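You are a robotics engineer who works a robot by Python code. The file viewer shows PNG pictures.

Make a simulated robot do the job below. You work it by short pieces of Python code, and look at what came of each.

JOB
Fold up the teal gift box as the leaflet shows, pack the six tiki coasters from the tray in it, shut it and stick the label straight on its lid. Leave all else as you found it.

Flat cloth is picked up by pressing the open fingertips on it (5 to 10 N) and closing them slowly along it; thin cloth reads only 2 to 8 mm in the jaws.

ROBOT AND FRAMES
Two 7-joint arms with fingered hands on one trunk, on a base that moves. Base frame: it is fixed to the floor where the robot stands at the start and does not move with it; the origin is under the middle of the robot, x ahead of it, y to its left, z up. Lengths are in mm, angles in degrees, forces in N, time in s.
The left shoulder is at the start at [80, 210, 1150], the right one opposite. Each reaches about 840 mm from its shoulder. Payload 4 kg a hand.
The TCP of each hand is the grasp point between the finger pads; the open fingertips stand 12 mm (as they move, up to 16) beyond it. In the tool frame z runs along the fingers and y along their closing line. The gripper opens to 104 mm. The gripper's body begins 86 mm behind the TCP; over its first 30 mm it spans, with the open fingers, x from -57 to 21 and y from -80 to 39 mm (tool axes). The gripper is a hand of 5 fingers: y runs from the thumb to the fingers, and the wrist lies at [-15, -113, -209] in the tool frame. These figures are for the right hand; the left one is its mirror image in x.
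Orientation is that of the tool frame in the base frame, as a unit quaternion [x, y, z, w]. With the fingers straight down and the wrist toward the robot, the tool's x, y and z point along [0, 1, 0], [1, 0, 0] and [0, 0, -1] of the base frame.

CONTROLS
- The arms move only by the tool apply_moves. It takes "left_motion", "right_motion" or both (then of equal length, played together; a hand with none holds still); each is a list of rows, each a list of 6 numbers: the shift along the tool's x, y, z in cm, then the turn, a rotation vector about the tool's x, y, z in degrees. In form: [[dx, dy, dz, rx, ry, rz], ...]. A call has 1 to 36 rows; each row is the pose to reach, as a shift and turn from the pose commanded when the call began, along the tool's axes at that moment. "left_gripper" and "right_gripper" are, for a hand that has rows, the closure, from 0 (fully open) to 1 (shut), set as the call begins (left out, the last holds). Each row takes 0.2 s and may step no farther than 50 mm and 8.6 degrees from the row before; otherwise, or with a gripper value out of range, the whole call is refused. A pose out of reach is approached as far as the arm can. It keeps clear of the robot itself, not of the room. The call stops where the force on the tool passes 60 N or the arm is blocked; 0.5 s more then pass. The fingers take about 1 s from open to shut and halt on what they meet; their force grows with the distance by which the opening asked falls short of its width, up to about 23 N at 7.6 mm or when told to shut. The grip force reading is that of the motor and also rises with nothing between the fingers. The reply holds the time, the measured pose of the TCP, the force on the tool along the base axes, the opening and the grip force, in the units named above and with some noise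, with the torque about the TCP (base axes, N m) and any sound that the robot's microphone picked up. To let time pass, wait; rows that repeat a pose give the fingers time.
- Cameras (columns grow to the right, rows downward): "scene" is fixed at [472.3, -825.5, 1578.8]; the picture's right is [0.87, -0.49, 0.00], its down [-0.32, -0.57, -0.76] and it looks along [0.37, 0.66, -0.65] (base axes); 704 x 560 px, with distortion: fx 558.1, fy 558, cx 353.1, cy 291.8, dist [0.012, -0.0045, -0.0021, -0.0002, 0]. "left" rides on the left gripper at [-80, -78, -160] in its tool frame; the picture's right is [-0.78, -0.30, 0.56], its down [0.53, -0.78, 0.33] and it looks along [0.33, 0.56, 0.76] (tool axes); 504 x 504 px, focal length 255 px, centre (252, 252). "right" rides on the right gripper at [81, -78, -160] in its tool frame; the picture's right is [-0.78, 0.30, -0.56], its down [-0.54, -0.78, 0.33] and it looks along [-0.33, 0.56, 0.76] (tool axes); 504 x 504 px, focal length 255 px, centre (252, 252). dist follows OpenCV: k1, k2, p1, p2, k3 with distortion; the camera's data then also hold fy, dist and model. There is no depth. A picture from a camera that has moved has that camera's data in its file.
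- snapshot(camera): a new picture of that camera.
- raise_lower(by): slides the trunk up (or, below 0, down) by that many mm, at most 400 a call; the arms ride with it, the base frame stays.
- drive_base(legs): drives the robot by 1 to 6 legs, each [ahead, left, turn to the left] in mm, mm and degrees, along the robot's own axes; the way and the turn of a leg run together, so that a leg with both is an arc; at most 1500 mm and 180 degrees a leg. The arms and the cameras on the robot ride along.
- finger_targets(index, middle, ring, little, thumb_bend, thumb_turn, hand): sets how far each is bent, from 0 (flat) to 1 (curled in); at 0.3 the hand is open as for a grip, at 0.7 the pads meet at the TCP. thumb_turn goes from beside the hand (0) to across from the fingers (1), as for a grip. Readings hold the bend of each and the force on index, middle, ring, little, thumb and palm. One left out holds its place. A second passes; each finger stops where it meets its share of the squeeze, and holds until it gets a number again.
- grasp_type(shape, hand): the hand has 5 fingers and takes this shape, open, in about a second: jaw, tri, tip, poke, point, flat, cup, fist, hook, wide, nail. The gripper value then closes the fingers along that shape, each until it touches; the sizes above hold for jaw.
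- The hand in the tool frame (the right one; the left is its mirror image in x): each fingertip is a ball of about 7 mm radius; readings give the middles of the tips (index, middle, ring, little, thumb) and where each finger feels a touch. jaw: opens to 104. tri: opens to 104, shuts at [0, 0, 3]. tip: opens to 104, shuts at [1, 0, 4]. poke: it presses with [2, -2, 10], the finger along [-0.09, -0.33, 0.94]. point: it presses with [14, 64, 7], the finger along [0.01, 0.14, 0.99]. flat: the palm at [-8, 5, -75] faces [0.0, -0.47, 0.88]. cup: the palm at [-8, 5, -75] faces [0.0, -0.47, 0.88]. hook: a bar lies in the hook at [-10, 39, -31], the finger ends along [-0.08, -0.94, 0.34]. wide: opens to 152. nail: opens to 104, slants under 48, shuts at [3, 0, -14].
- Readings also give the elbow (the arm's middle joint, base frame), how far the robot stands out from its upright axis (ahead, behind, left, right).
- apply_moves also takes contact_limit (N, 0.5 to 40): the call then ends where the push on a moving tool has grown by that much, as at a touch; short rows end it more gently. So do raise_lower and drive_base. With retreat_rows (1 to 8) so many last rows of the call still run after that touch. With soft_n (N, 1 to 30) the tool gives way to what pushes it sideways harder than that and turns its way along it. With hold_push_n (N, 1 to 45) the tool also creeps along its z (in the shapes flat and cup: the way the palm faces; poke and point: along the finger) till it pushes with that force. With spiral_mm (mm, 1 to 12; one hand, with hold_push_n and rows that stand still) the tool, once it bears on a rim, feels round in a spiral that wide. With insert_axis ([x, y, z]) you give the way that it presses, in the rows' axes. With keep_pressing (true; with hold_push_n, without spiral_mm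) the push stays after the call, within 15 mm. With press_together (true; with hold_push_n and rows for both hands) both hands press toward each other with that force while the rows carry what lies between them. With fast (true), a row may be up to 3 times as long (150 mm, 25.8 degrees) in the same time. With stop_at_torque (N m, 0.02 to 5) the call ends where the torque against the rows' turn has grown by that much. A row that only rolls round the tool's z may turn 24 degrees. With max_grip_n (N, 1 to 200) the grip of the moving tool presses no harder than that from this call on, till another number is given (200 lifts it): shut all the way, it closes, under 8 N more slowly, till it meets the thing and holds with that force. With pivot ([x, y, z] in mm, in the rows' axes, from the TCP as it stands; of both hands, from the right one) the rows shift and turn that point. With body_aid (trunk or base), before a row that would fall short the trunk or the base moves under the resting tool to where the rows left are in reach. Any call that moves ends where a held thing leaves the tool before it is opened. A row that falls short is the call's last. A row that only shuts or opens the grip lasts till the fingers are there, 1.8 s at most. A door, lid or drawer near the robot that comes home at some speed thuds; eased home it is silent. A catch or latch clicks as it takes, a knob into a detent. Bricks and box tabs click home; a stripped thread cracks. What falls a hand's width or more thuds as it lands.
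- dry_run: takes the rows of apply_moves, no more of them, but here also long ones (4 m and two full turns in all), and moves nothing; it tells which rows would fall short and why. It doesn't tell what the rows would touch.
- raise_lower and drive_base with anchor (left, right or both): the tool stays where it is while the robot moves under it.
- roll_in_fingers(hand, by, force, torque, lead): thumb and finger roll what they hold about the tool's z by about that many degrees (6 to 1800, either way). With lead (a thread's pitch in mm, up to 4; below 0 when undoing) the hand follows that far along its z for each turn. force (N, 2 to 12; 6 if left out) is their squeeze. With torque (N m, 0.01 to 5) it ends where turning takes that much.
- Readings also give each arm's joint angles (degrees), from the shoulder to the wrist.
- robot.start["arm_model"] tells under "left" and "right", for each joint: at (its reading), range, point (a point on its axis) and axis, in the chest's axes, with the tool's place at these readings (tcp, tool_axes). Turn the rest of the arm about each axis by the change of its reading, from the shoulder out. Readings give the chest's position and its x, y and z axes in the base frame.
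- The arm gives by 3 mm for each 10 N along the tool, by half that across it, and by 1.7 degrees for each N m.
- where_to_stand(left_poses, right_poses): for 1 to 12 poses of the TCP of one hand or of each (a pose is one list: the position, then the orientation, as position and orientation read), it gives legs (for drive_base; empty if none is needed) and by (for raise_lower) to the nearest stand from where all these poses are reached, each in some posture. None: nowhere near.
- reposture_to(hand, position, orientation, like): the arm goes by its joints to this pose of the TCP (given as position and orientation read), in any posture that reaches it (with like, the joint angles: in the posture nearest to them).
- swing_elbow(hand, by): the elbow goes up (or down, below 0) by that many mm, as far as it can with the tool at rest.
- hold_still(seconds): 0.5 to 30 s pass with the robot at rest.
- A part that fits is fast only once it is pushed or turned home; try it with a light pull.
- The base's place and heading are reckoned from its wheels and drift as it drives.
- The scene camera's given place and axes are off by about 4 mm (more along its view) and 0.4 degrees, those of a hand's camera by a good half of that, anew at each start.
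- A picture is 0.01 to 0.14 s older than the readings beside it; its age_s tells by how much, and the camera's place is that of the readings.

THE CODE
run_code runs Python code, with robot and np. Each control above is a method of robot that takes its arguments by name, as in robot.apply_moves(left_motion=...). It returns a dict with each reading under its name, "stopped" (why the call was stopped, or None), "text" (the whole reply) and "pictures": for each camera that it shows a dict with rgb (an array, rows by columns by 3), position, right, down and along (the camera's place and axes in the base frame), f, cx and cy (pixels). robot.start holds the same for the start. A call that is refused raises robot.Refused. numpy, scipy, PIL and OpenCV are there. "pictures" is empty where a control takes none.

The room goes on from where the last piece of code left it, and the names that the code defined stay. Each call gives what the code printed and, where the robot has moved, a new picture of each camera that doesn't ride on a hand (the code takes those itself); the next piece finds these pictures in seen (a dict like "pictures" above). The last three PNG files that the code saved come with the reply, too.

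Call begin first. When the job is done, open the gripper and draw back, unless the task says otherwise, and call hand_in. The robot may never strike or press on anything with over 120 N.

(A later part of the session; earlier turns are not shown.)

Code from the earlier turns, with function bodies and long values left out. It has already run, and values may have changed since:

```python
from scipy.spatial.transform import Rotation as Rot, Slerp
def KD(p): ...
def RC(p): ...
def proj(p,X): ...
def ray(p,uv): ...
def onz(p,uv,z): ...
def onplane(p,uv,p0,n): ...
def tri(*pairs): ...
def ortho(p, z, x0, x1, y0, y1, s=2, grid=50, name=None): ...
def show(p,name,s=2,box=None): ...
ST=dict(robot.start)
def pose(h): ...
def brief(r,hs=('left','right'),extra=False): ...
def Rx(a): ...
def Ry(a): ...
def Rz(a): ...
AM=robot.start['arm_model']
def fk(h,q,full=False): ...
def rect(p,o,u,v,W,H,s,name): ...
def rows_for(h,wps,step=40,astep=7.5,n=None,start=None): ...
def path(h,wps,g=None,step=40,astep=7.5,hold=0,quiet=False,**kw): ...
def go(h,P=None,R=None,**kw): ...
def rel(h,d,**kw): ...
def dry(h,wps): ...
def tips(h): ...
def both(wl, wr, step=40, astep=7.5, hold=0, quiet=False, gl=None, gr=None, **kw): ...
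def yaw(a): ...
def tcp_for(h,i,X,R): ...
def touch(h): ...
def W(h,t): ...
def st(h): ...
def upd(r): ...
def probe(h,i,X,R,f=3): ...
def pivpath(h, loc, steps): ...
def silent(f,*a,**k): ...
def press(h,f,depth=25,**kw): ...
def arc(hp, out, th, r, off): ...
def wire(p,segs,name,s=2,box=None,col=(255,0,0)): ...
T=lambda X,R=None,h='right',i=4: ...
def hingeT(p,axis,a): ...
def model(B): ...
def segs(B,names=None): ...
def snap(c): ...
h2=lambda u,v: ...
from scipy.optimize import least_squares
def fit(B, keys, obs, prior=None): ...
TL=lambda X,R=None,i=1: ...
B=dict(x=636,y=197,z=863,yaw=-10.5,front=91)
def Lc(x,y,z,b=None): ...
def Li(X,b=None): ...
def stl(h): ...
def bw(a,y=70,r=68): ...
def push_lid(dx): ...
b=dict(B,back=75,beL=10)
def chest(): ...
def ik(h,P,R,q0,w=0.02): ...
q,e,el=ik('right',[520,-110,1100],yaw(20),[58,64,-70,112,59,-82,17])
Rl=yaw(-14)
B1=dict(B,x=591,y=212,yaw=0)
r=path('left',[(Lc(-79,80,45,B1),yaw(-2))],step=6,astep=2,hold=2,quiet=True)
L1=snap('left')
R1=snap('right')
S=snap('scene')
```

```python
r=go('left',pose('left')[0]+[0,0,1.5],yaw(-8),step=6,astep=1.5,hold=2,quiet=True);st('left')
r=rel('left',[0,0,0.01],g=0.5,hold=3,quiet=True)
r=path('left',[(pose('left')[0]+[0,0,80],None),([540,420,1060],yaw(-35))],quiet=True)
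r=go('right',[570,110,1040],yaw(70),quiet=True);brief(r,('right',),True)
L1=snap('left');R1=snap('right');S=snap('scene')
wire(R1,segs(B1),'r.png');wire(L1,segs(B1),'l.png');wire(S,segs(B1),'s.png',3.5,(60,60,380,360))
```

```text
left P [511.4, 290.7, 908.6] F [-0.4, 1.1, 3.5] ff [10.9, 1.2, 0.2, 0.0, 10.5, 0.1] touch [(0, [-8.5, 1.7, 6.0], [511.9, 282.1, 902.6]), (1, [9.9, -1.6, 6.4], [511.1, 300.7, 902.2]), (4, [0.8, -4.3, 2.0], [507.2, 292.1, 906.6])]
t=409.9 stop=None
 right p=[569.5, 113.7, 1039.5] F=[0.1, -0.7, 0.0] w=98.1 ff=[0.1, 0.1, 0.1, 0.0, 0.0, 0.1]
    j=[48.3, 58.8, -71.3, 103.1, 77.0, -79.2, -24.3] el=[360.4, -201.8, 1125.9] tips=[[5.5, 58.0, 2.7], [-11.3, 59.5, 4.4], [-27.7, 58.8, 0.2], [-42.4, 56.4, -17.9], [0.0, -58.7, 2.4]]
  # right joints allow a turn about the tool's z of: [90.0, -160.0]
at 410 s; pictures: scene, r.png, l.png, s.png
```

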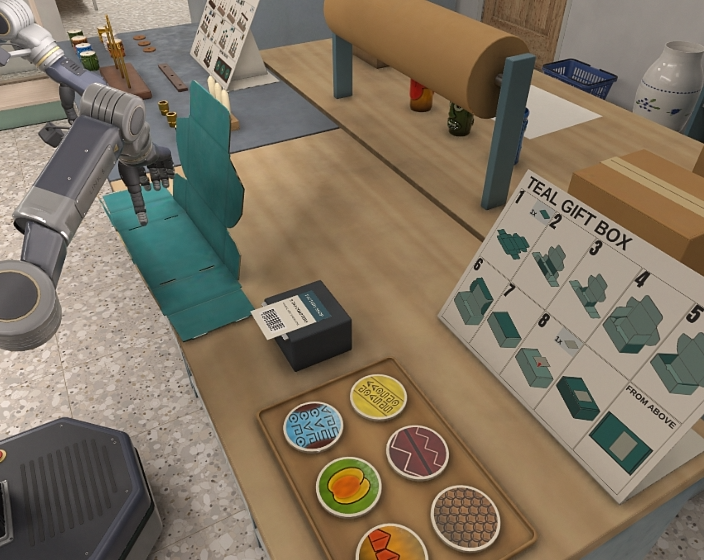

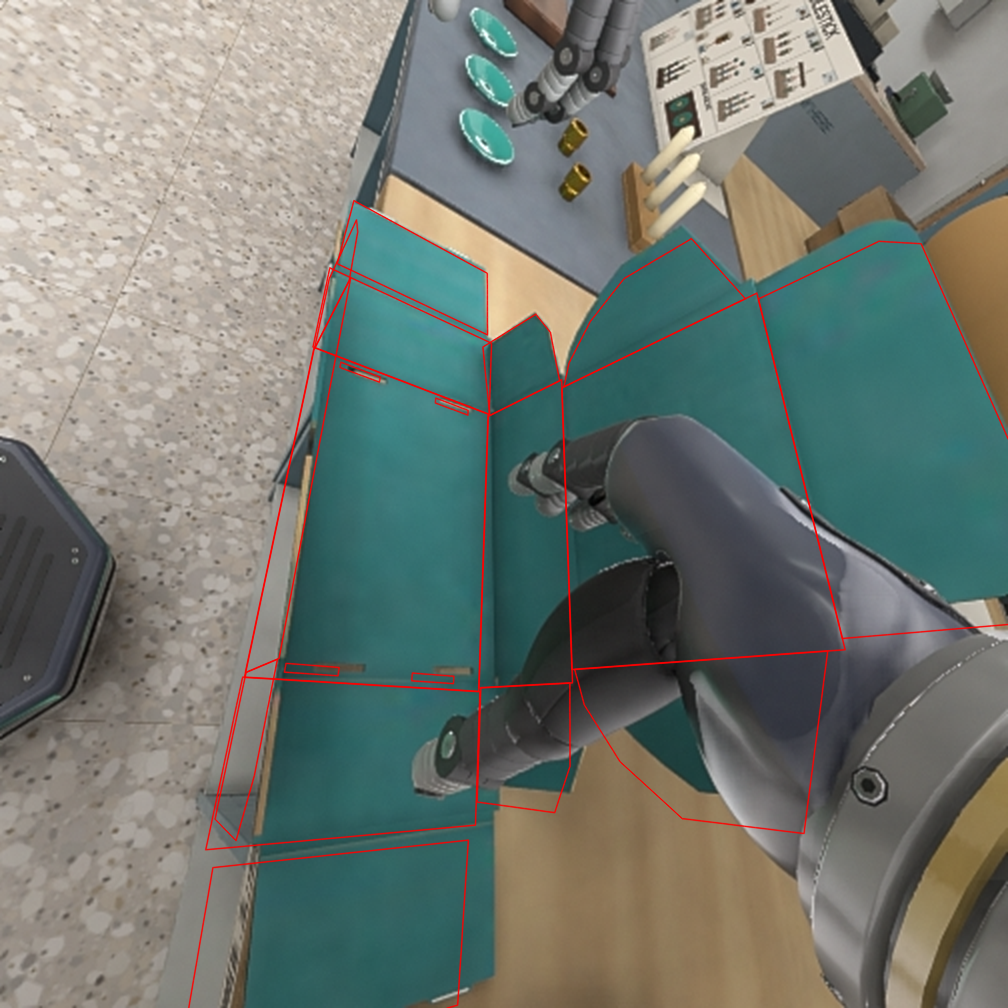

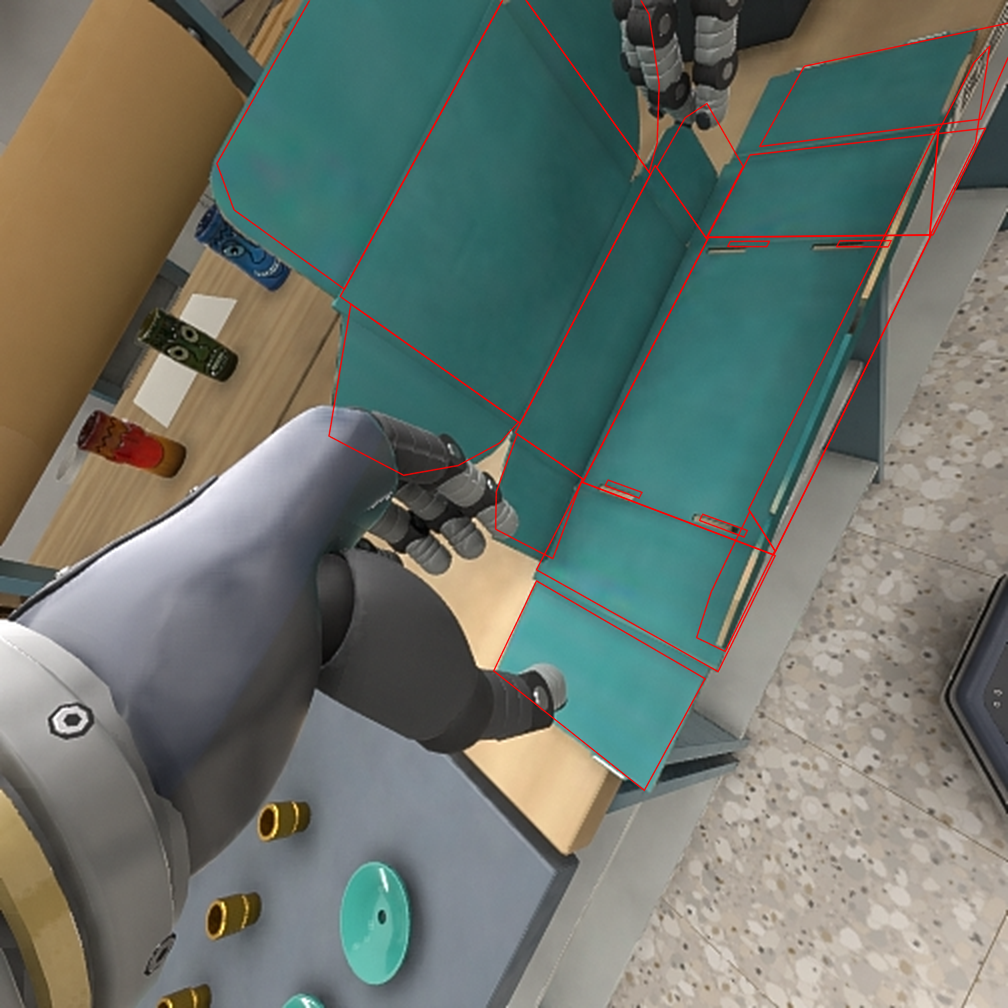

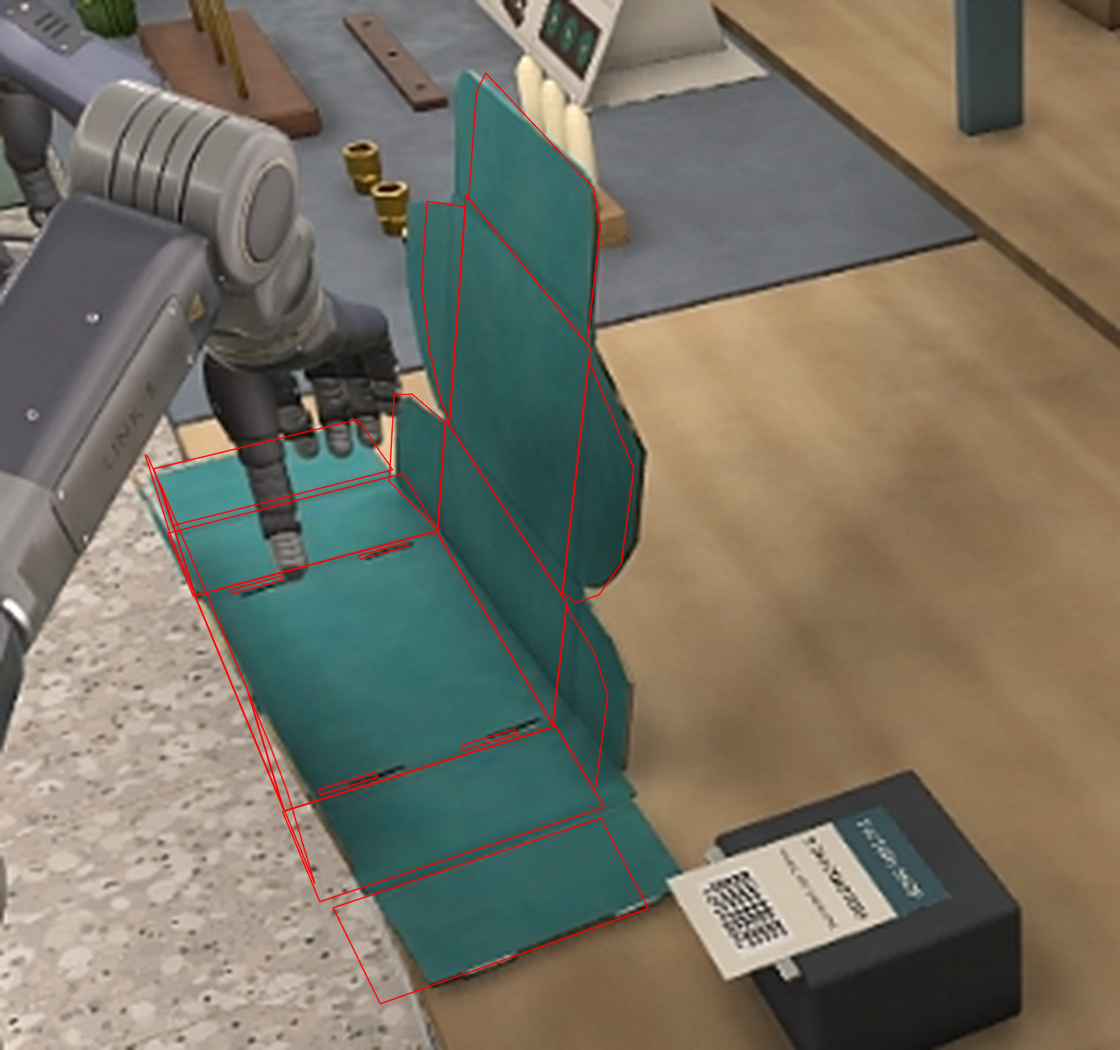

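```python
_model=model
def model(B):
    P=_model(B)
    P['sc']=np.array([P['slot%s%d'%(n,x)].mean(0) for n in 'LR' for x in(-41,41)])  # LF, LB, RF, RB
    return P
def segs(B,names=None):
    P=model(B);return [(p[i],p[(i+1)%len(p)]) for n,p in P.items() if n!='sc' and (names is None or n in names) for i in range(len(p))]
B=fit(B1,['x','y','yaw','front','back'],[(R1,'sc',2,h2(338,667)),(R1,'sc',3,h2(453,671)),(L1,'sc',0,h2(716,523)),(L1,'sc',1,h2(620,494)),(L1,'sc',2,h2(838,248)),(L1,'sc',3,h2(727,251)),(L1,'front',2,h2(776,513)),(L1,'lid',1,h2(512,429)),(R1,'dustL',4,h2(684,228))])
def Yw(a): return yaw(B['yaw']+a)
r=go('right',Lc(-5,-38,130),Yw(88)@Rx(-1.3),quiet=True)
r=go('right',Lc(-5,-38,22),step=20,quiet=True,contact_limit=8);press('right',18);stl('right');print(r['right_elbow'])
r=upd(robot.grasp_type(shape='point',hand='left'));print(r['left_fingertips'])
R1=snap('right');wire(R1,segs(B),'r.png')
```

```text
{'x': 599.8, 'y': 215.3, 'yaw': 3.2, 'front': 80.3, 'back': 75.1} res [-0.7  0.8 -0.5 -0.3  0.9  0.5 -1.7 -0.5 -0.2 -1.9 -0.5 -1.  -0.2  0.6 -0.1  1.4  1.4 -0.9]
right P [598.6, 178.9, 872.8] F [-3.1, -3.6, 19.6] ff [0.0, 10.7, 0.0, 0.0, 8.8, 0.0] touch [(1, [-8.5, 61.0, 10.9], [606.1, 240.4, 864.2]), (4, [1.2, -62.8, 6.4], [598.6, 116.4, 864.1])]
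right Ploc [ -3.2 -36.3   9.8] F [-3.1, -3.6, 19.6] ff [0.0, 10.7, 0.0, 0.0, 8.8, 0.0] touch [(1, [7.7, 24.7, 1.2]), (4, [-6.7, -98.7, 1.1])]
[381.5, -134.5, 1085.0]
[[-14.6, 64.3, -0.6], [9.4, -7.5, -51.7], [24.8, -9.5, -59.1], [36.7, -9.6, -61.2], [-18.1, 33.5, -26.7]]
at 421 s; pictures: scene, r.png
```

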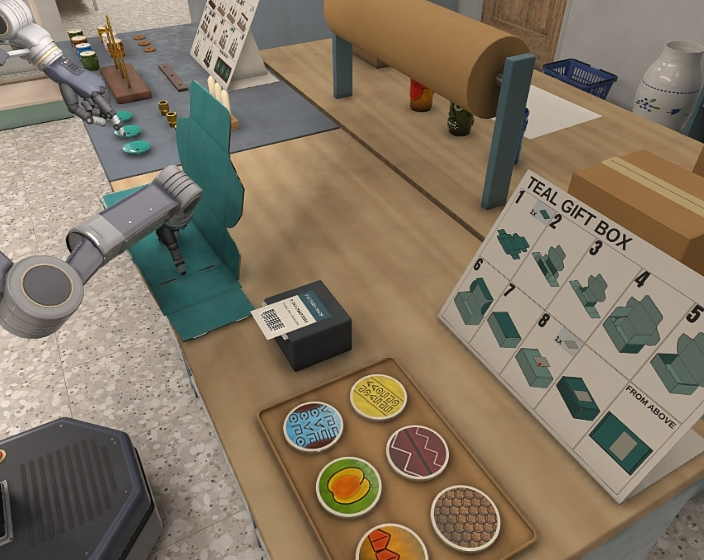

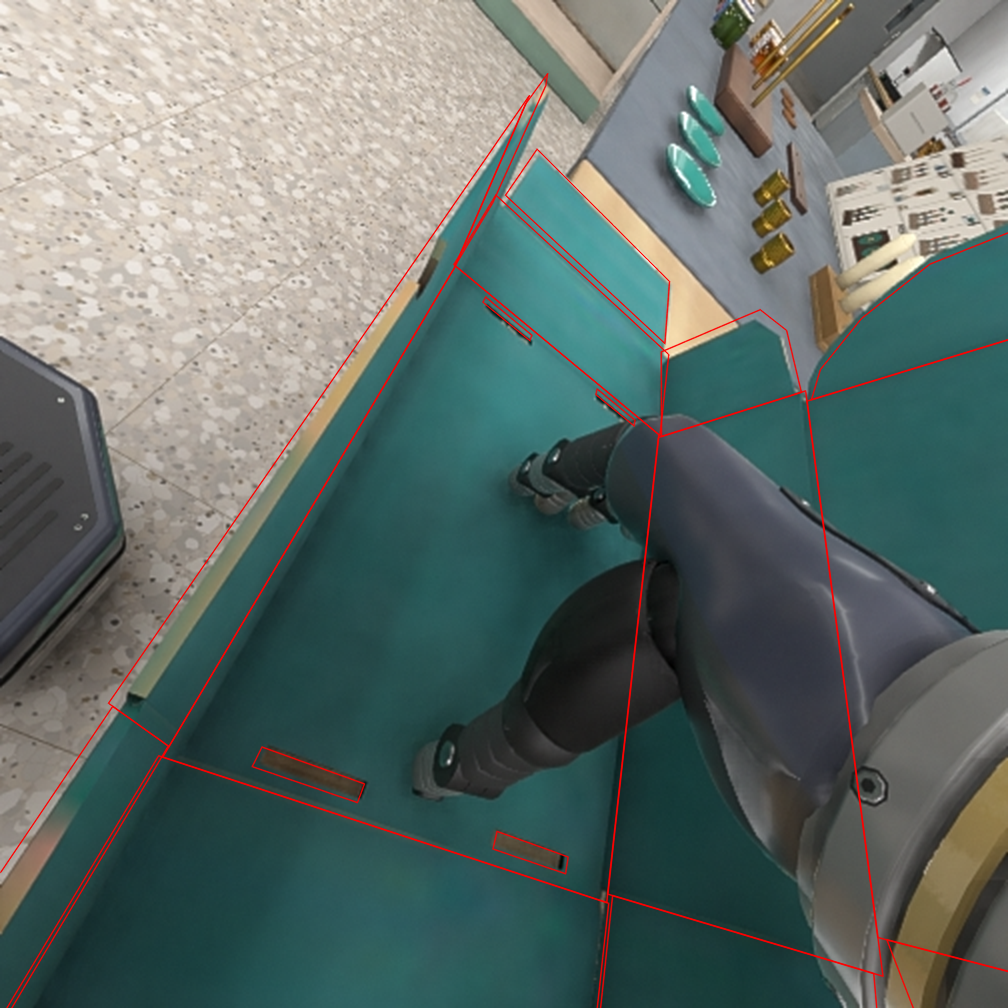

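```python
B['front']=83
r=upd(robot.hold_still(seconds=1));print(r['left_fingertips'])
def ear(fs,s,phi,r=56,z=35,off=9,hx=79):
    # fs=-1 front, +1 back; s=+1 left, -1 right
    t=np.radians(phi)
    return Lc(fs*hx-fs*r*np.sin(t)+fs*off*np.cos(t), s*(117+r*np.cos(t)+off*np.sin(t)), z)
def TI(h,X,R,i=0): return (tcp_for(h,i,X,R),R)
Rl=Yw(-80)@Rx(-15)
r=path('left',[TI('left',Lc(-108,176,130),Rl),TI('left',Lc(-108,176,35),Rl)],step=25,quiet=True);stl('left')
for a0,a1 in((-8,45),(45,90),(90,124)):
    r=path('left',[TI('left',ear(-1,1,a),Rl) for a in np.linspace(a0,a1,7)[1:]],hold=2,quiet=True);stl('left')
Ra=snap('right');wire(Ra,segs(dict(B,front=90,feL=124),['front','feL']),'r0.png')
r=path('left',[TI('left',ear(-1,1,a),Rl) for a in np.linspace(124,65,7)[1:]],hold=2,quiet=True);stl('left')
R1=snap('right');L1=snap('left');wire(R1,segs(dict(B,front=90,feL=88),['front','feL']),'r.png');wire(L1,segs(dict(B,front=90,feL=88),['front','feL','base']),'l.png')
```

```text
[[-14.7, 63.4, -0.3], [9.0, -7.0, -58.3], [24.1, -10.6, -62.3], [36.9, -9.7, -67.4], [-17.8, 30.6, -28.2]]
left Ploc [-103.8  241.1   17.4] F [1.6, 0.4, 0.0] ff [0.1, 0.0, 0.0, 0.0, 0.1, 0.0] touch []
left Ploc [-41.7 225.9  19.5] F [-1.8, 2.1, 0.3] ff [2.3, 0.1, 0.0, 0.0, 0.0, 0.1] touch [(0, [-40.3, 158.1, 32.6])]
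left Ploc [-19.4 187.1  18. ] F [0.0, 1.4, 1.0] ff [0.9, 0.0, 0.0, 0.0, 0.0, 0.1] touch [(0, [-26.7, 117.6, 31.2])]
left Ploc [-26.6 152.6  17.2] F [-0.2, 1.3, 0.9] ff [1.0, 0.0, 0.0, 0.1, 0.1, 0.0] touch [(0, [-33.0, 83.6, 30.6])]
left Ploc [-28.8 210.2  18.9] F [-0.1, -0.4, -0.2] ff [0.1, 0.0, 0.1, 0.0, 0.1, 0.0] touch []
at 436 s; pictures: scene, r0.png, r.png, l.png
```

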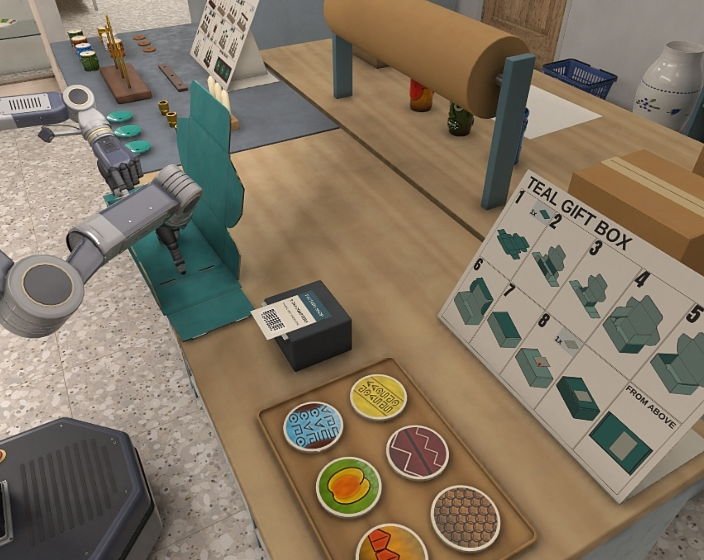

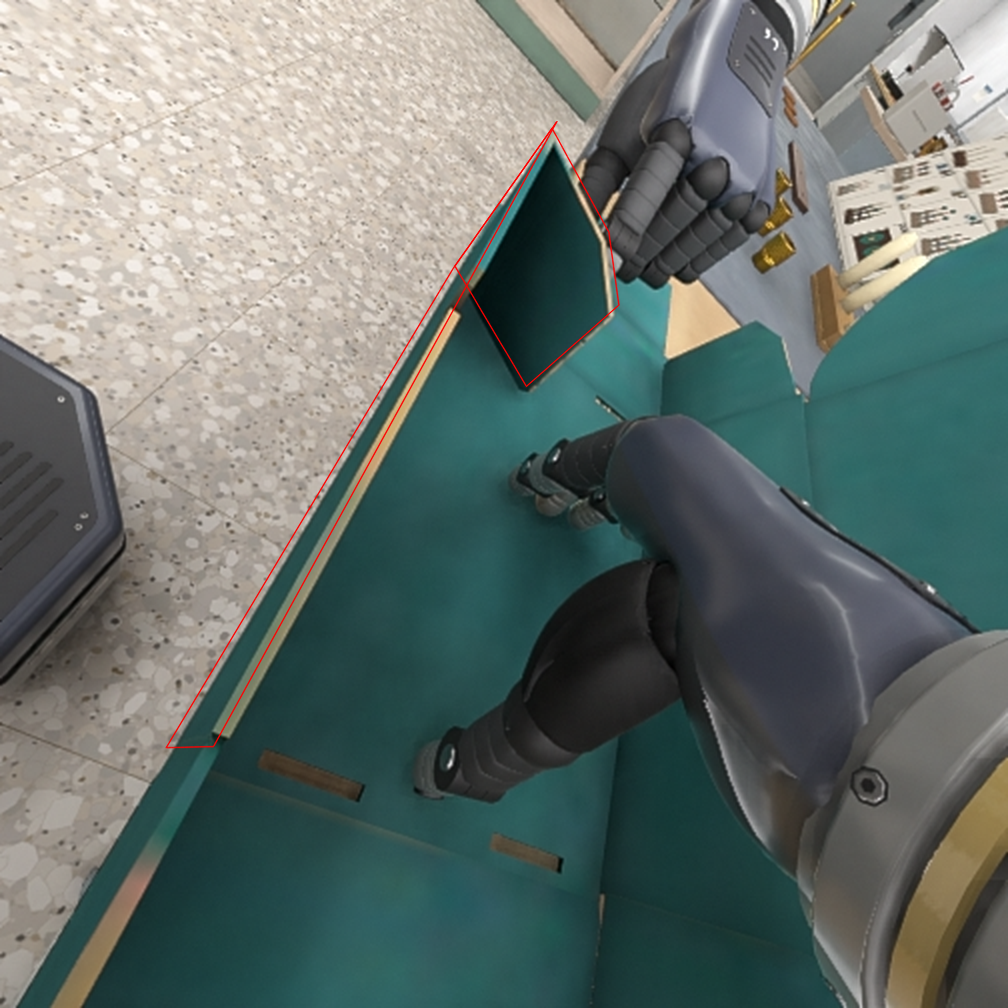

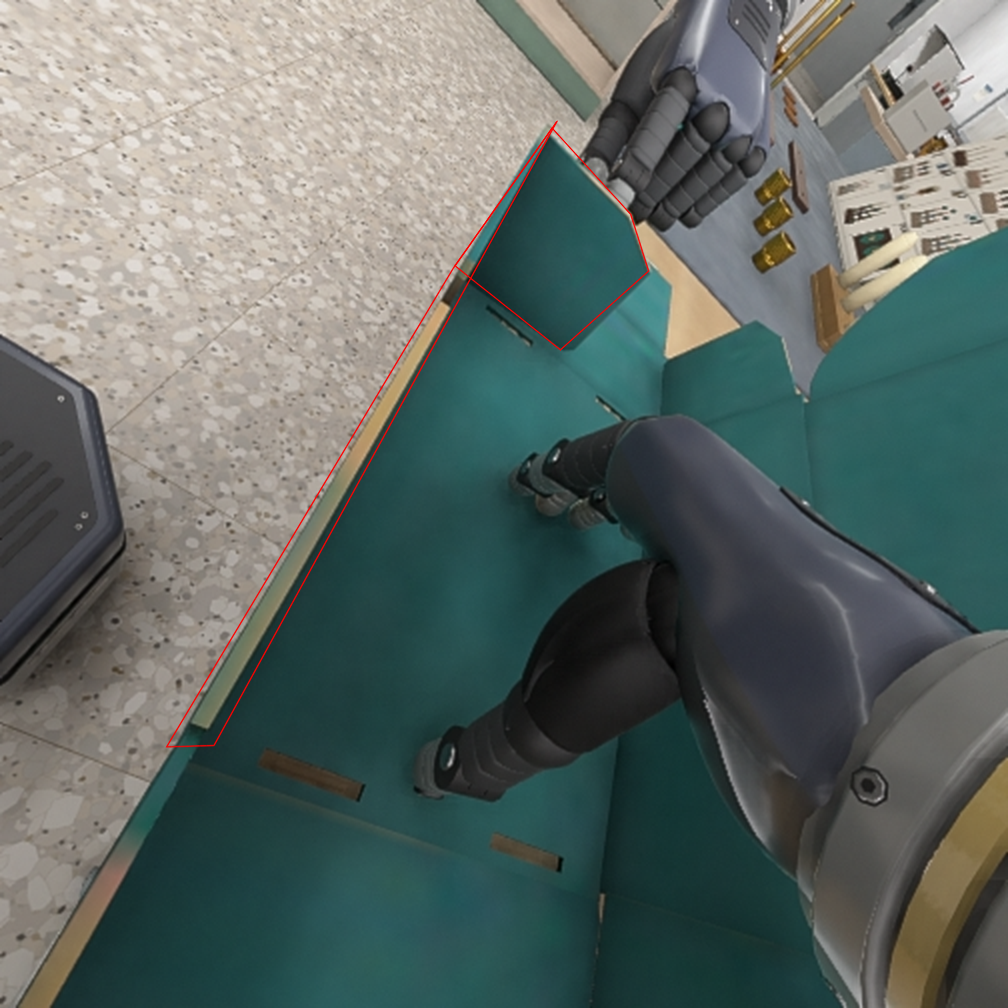

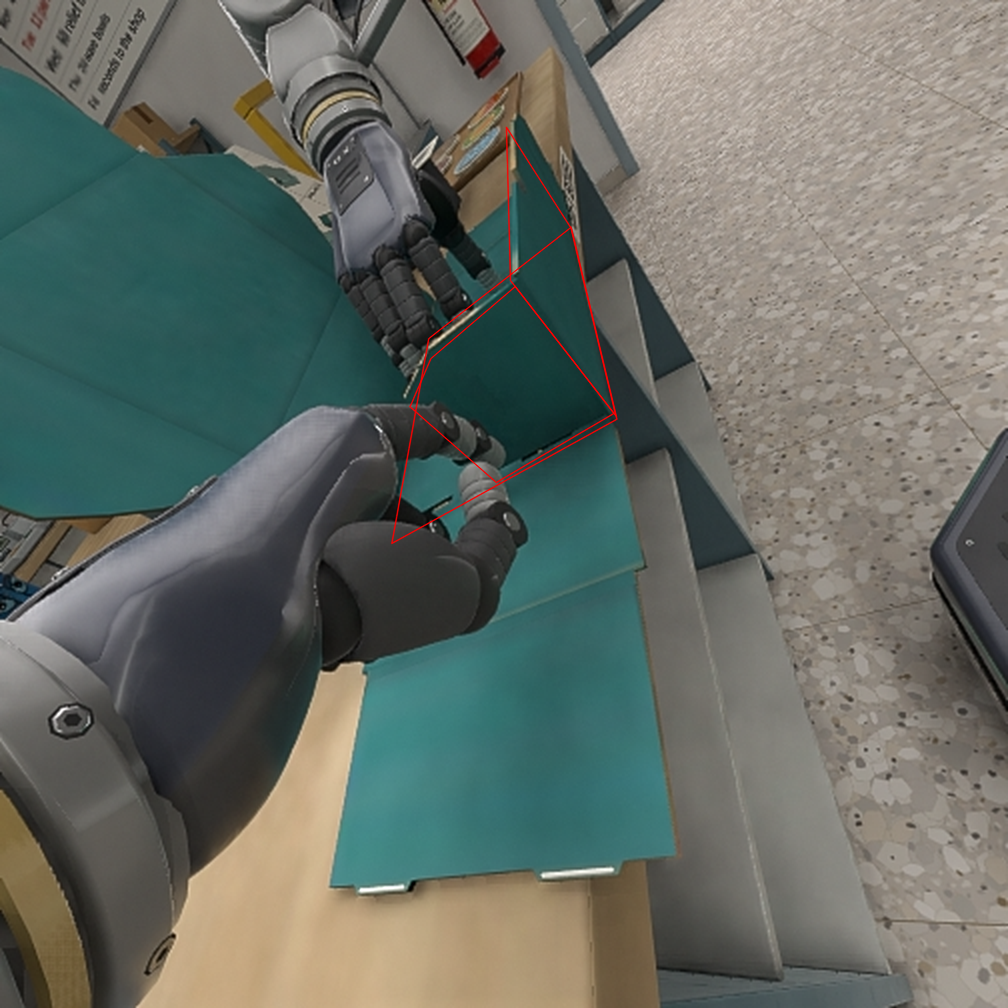

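```python
B.update(front=88,feL=86)
def RY(a,t=-15): return Yw(a)@Rx(t)
wp=[TI('left',Lc(-20,215,45),RY(-80)),TI('left',Lc(108,212,40),RY(-86)),TI('left',Lc(108,176,36),RY(-86))]
dry('left',wp)
r=path('left',wp,step=25,quiet=True);stl('left')
def ywb(a): return np.interp(a,[20,100],[-86,-65])
for a0,a1 in((-8,45),(45,90),(90,125)):
    r=path('left',[TI('left',ear(1,1,a),RY(ywb(a))) for a in np.linspace(a0,a1,7)[1:]],hold=2,quiet=True);stl('left')
r=path('left',[TI('left',ear(1,1,a),RY(ywb(a))) for a in np.linspace(125,65,7)[1:]],hold=2,quiet=True);stl('left')
r=path('left',[TI('left',Lc(0,215,70),RY(-70))],quiet=True)
B.update(back=88,beL=86)
R1=snap('right');L1=snap('left');S=snap('scene');wire(R1,segs(B),'r.png');wire(L1,segs(B),'l.png');wire(S,segs(B),'s.png',3.5,(60,60,380,360))
```

```text
every row is in reach
left fingertips at the last pose, as now bent (base frame): [[698.0, 398.0, 900.0], [711.0, 483.0, 938.0], [726.0, 489.0, 941.0], [738.0, 491.0, 946.0], [690.0, 435.0, 918.0]]
left Ploc [117.7 238.7  20.1] F [-0.1, 0.1, 0.2] ff [0.1, 0.1, 0.1, 0.0, 0.0, 0.0] touch []
left Ploc [ 48.2 225.2  18.4] F [1.6, 1.8, 0.1] ff [2.1, 0.1, 0.0, 0.1, 0.0, 0.0] touch [(0, [42.7, 156.4, 30.4])]
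left Ploc [ 11.2 185.3  20.5] F [-0.2, 0.1, -0.2] ff [0.8, 0.1, 0.0, 0.1, 0.0, 0.2] touch [(0, [18.6, 115.4, 33.6])]
left Ploc [ 15.5 153.7  19.3] F [-1.7, 0.3, 0.8] ff [0.9, 0.0, 0.0, 0.0, 0.0, 0.0] touch [(0, [34.4, 87.4, 33.1])]
left Ploc [ 31.1 211.5  18.1] F [0.5, 0.0, 0.5] ff [0.1, 0.0, 0.0, 0.0, 0.0, 0.0] touch []
at 450 s; pictures: scene, r.png, l.png, s.png
```

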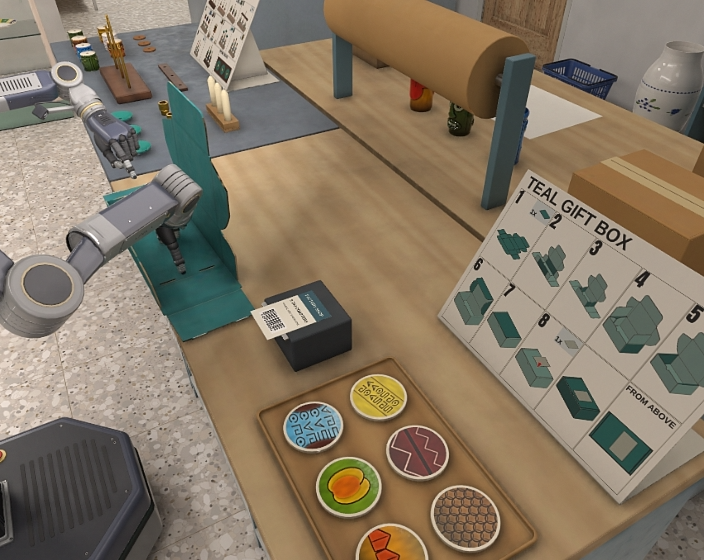

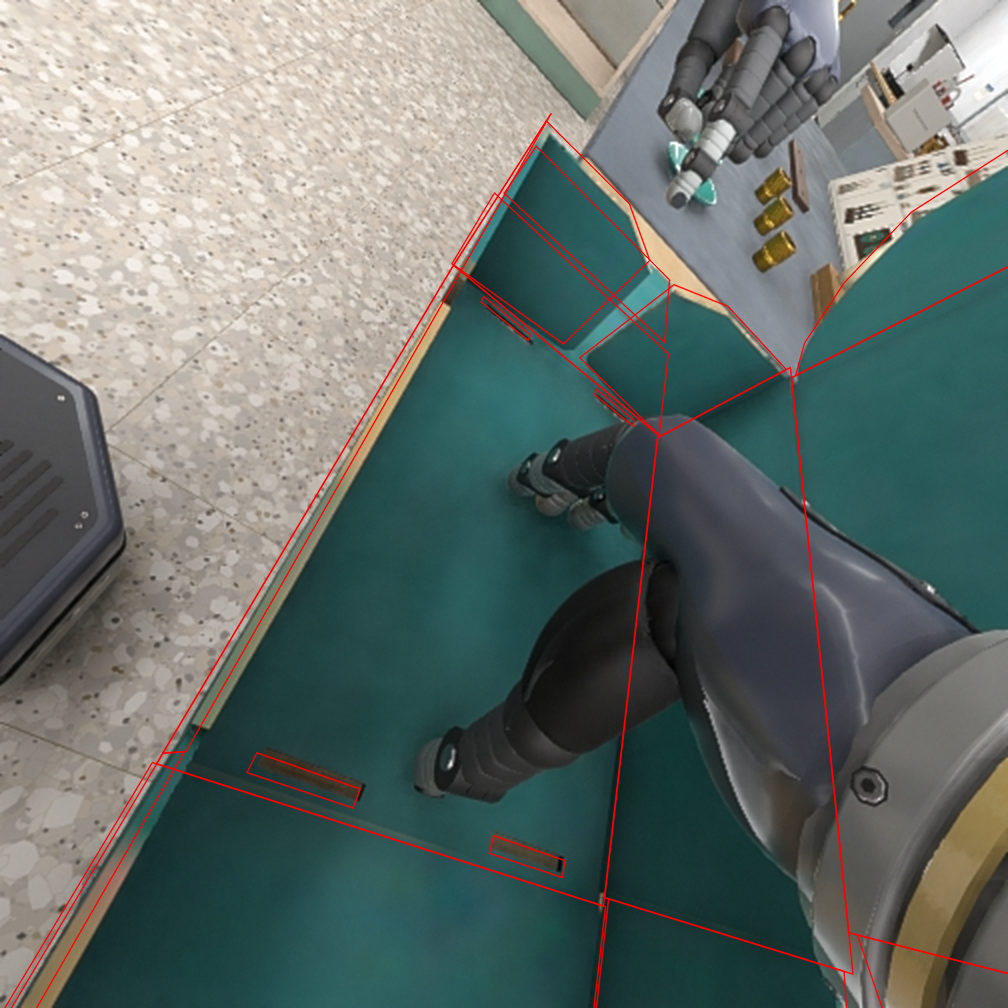

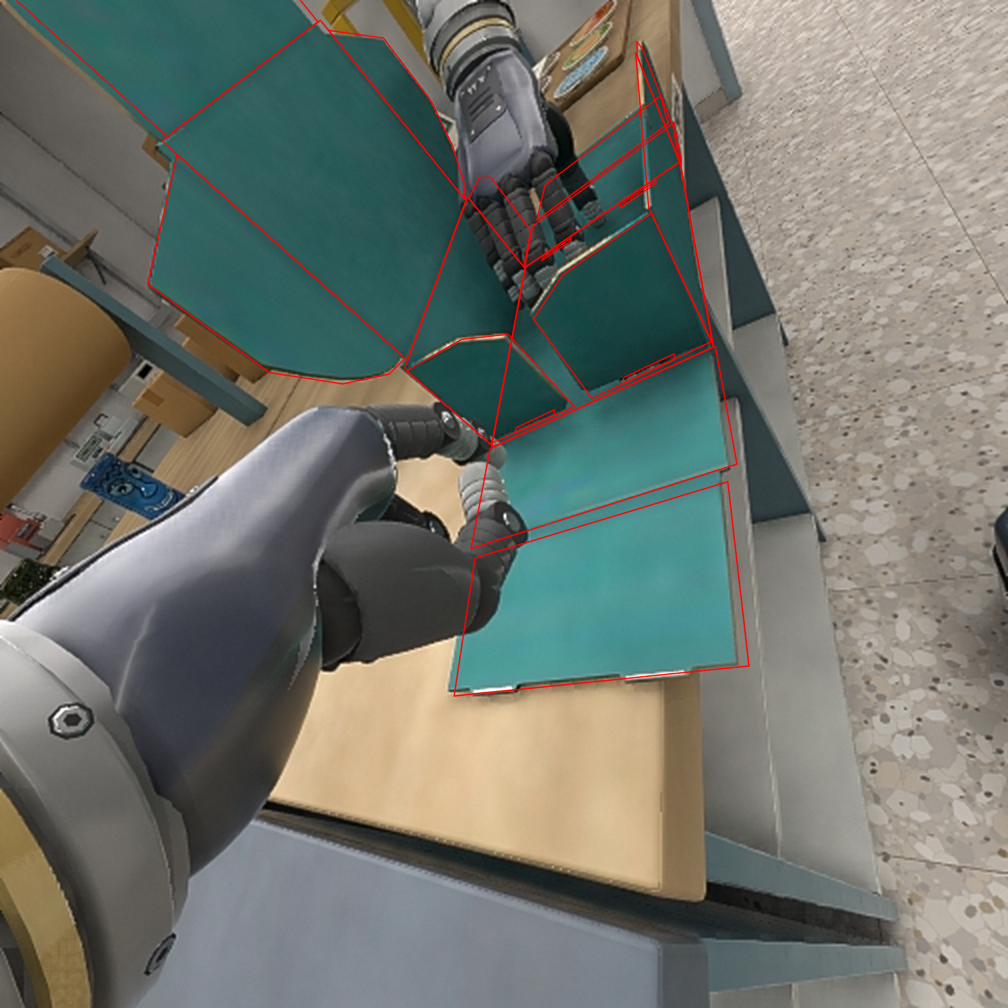

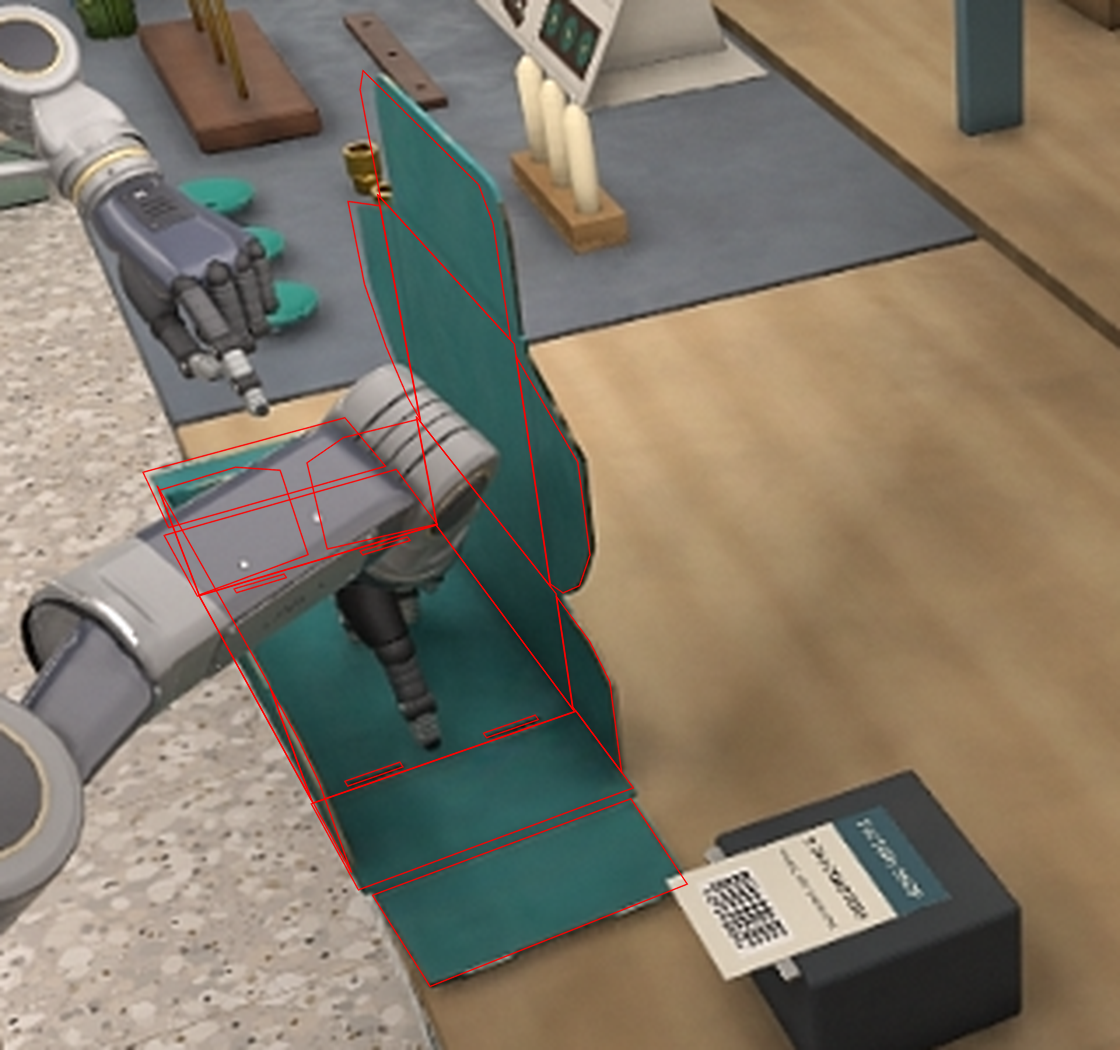

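```python
B.update(back=87)
r=rel('right',[0,0,130],step=25,quiet=True)
r=go('right',Lc(-90,-240,150),Yw(80)@Rx(-10),quiet=True)
upd(robot.grasp_type(shape='point',hand='right'))
r=go('left',Lc(-10,200,150),Yw(-80),quiet=True)
upd(robot.grasp_type(shape='jaw',hand='left'))
r=go('left',Lc(-8,28,130),Yw(-88)@Rx(-1.3),quiet=True)
r=go('left',Lc(-8,28,22),step=20,quiet=True,contact_limit=8);press('left',18);stl('left')
r=upd(robot.hold_still(seconds=0.5));print(r['right_fingertips'])
Rr=RY(80)
r=path('right',[TI('right',Lc(-108,-176,120),Rr),TI('right',Lc(-108,-176,35),Rr)],step=25,quiet=True);stl('right')
for a0,a1 in((-8,60),(60,125)):
    r=path('right',[TI('right',ear(-1,-1,a),Rr) for a in np.linspace(a0,a1,10)[1:]],hold=2,quiet=True);stl('right')
r=path('right',[TI('right',ear(-1,-1,a),Rr) for a in np.linspace(125,65,7)[1:]],hold=2,quiet=True);stl('right')
r=path('right',[TI('right',Lc(-20,-190,60),Rr),TI('right',Lc(-20,-215,135),Rr)],quiet=True)
B.update(feR=86)
R1=snap('right');L1=snap('left');S=snap('scene');wire(R1,segs(B),'r.png');wire(L1,segs(B),'l.png')
```

```text
left P [593.9, 238.2, 871.8] F [-2.1, 2.1, 20.7] ff [0.1, 11.8, 0.0, 0.0, 8.2, 0.1] touch [(1, [8.4, 61.2, 11.4], [607.9, 177.7, 862.6]), (4, [0.1, -61.4, 8.0], [588.6, 299.1, 861.7])]
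left Ploc [-4.6 23.2  8.8] F [-2.1, 2.1, 20.7] ff [0.1, 11.8, 0.0, 0.0, 8.2, 0.1] touch [(1, [6.0, -38.0, -0.4]), (4, [-6.5, 84.3, -1.3])]
[[13.2, 58.7, 2.6], [-9.1, -7.0, -56.9], [-25.2, -9.2, -61.3], [-37.0, -9.9, -65.9], [18.4, 31.0, -26.6]]
right Ploc [-105.4 -233.    23.4] F [0.5, 0.2, -0.3] ff [0.0, 0.0, 0.0, 0.0, 0.0, 0.0] touch []
right Ploc [ -29.6 -212.8   21.5] F [-0.9, -0.4, 0.5] ff [1.0, 0.0, 0.0, 0.0, 0.1, 0.0] touch [(0, [-28.3, -145.1, 33.6])]
right Ploc [ -26.7 -154.8   19.6] F [0.3, -1.6, -0.3] ff [1.2, 0.0, 0.1, 0.0, 0.0, 0.0] touch [(0, [-32.6, -85.8, 32.4])]
right Ploc [ -29.6 -210.    16.7] F [-0.1, -0.4, 0.5] ff [0.0, 0.0, 0.0, 0.0, 0.0, 0.1] touch []
at 481 s; pictures: scene, r.png, l.png
```

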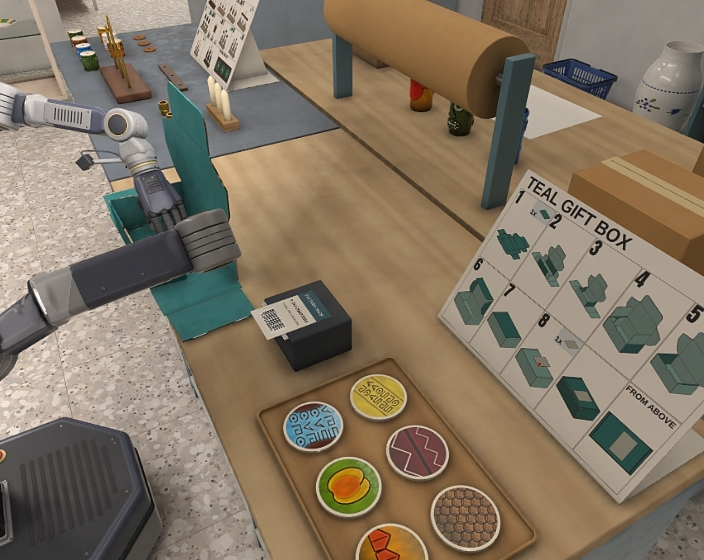

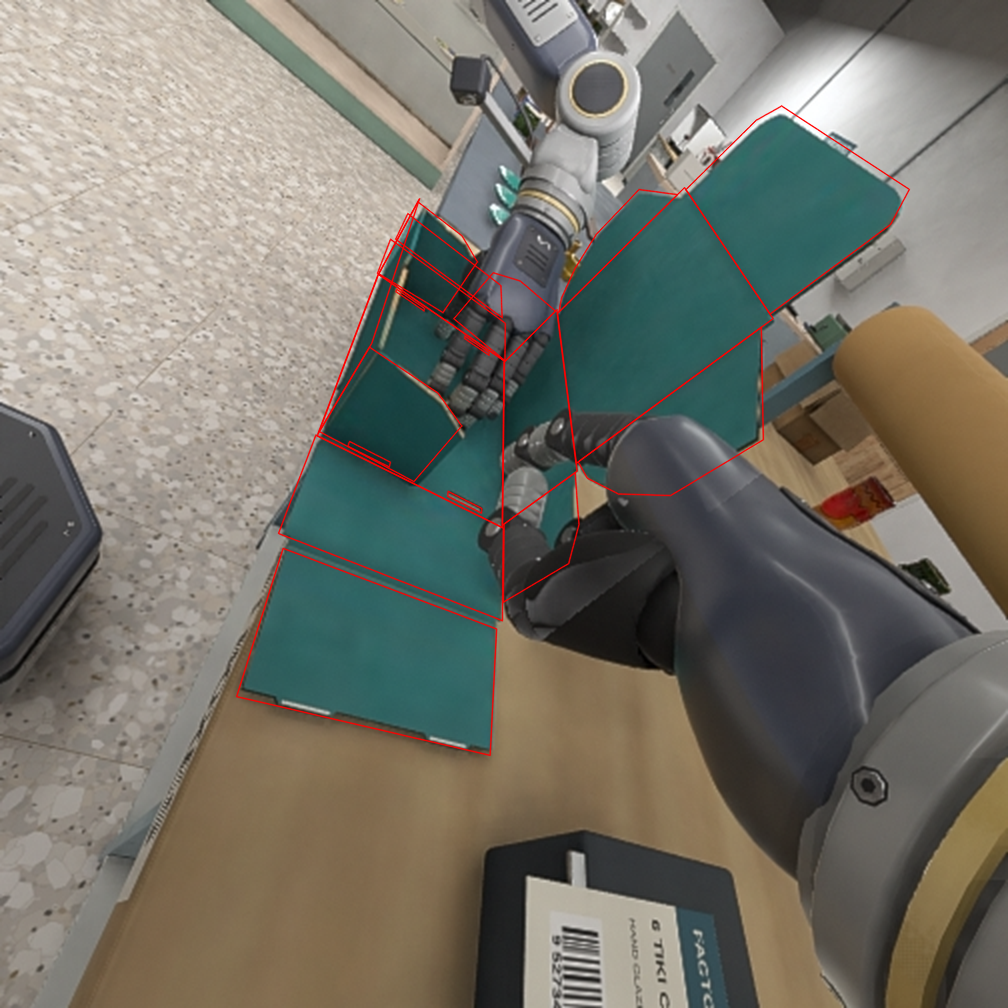

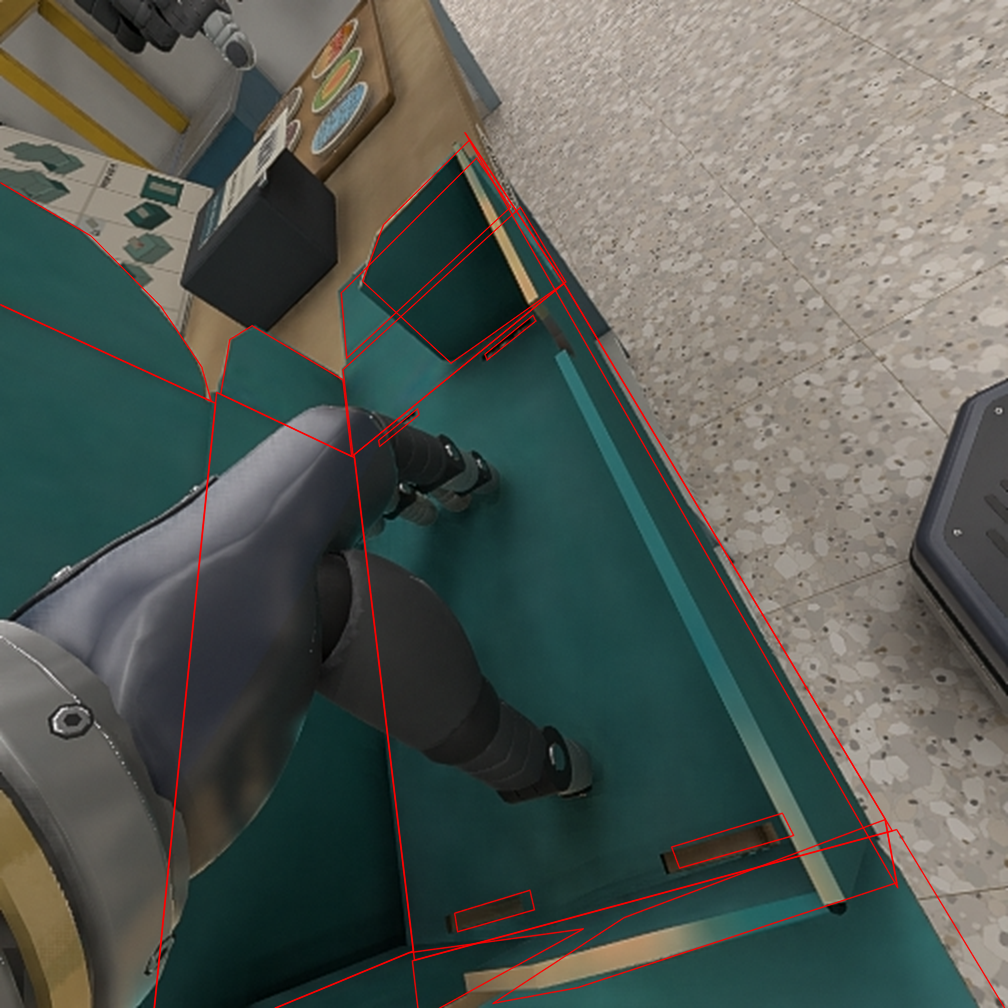

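```python
B.update(front=90,x=601.5)
wp=[TI('right',Lc(110,-212,135),RY(84,-12)),TI('right',Lc(112,-176,105),RY(84,-12)),TI('right',Lc(108,-176,36),RY(84,-12))]
dry('right',wp)
r=path('right',wp,step=25,quiet=True,contact_limit=6);stl('right')
if not r['stopped']:
    ywr=lambda a:np.interp(a,[20,100],[84,65])
    for a0,a1 in((-8,45),(45,90),(90,125)):
        r=path('right',[TI('right',ear(1,-1,a),RY(ywr(a),-13)) for a in np.linspace(a0,a1,7)[1:]],hold=2,quiet=True);stl('right')
    r=path('right',[TI('right',ear(1,-1,a),RY(ywr(a),-13)) for a in np.linspace(125,65,7)[1:]],hold=2,quiet=True);stl('right')
    r=path('right',[TI('right',Lc(0,-190,80),RY(65)),TI('right',Lc(-30,-215,135),RY(65))],quiet=True)
B.update(beR=86)
R1=snap('right');L1=snap('left');S=snap('scene');wire(R1,segs(B),'r.png');wire(L1,segs(B),'l.png')
```

```text
every row is in reach
right fingertips at the last pose, as now bent (base frame): [[718.0, 44.0, 899.0], [738.0, -36.0, 940.0], [753.0, -41.0, 945.0], [765.0, -43.0, 948.0], [713.0, 8.0, 919.0]]
right Ploc [ 114.6 -239.5   33.7] F [0.5, 0.2, -0.2] ff [0.1, 0.0, 0.1, 0.1, 0.0, 0.1] touch []
right Ploc [  45.  -225.5   20.7] F [0.7, -0.5, -0.6] ff [1.1, 0.1, 0.1, 0.1, 0.0, 0.0] touch [(0, [41.1, -154.5, 31.2])]
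right Ploc [  11.4 -188.1   19.8] F [-0.4, -1.2, 0.1] ff [1.1, 0.0, 0.2, 0.0, 0.0, 0.0] touch [(0, [19.9, -117.6, 31.3])]
right Ploc [  14.7 -153.3   20.1] F [-0.6, -0.7, 0.0] ff [1.1, 0.0, 0.1, 0.1, 0.0, 0.1] touch [(0, [32.8, -87.6, 30.4])]
right Ploc [  29.4 -212.8   21. ] F [-0.8, -0.2, -0.1] ff [0.1, 0.0, 0.1, 0.0, 0.0, 0.1] touch []
at 504 s; pictures: scene, r.png, l.png
```

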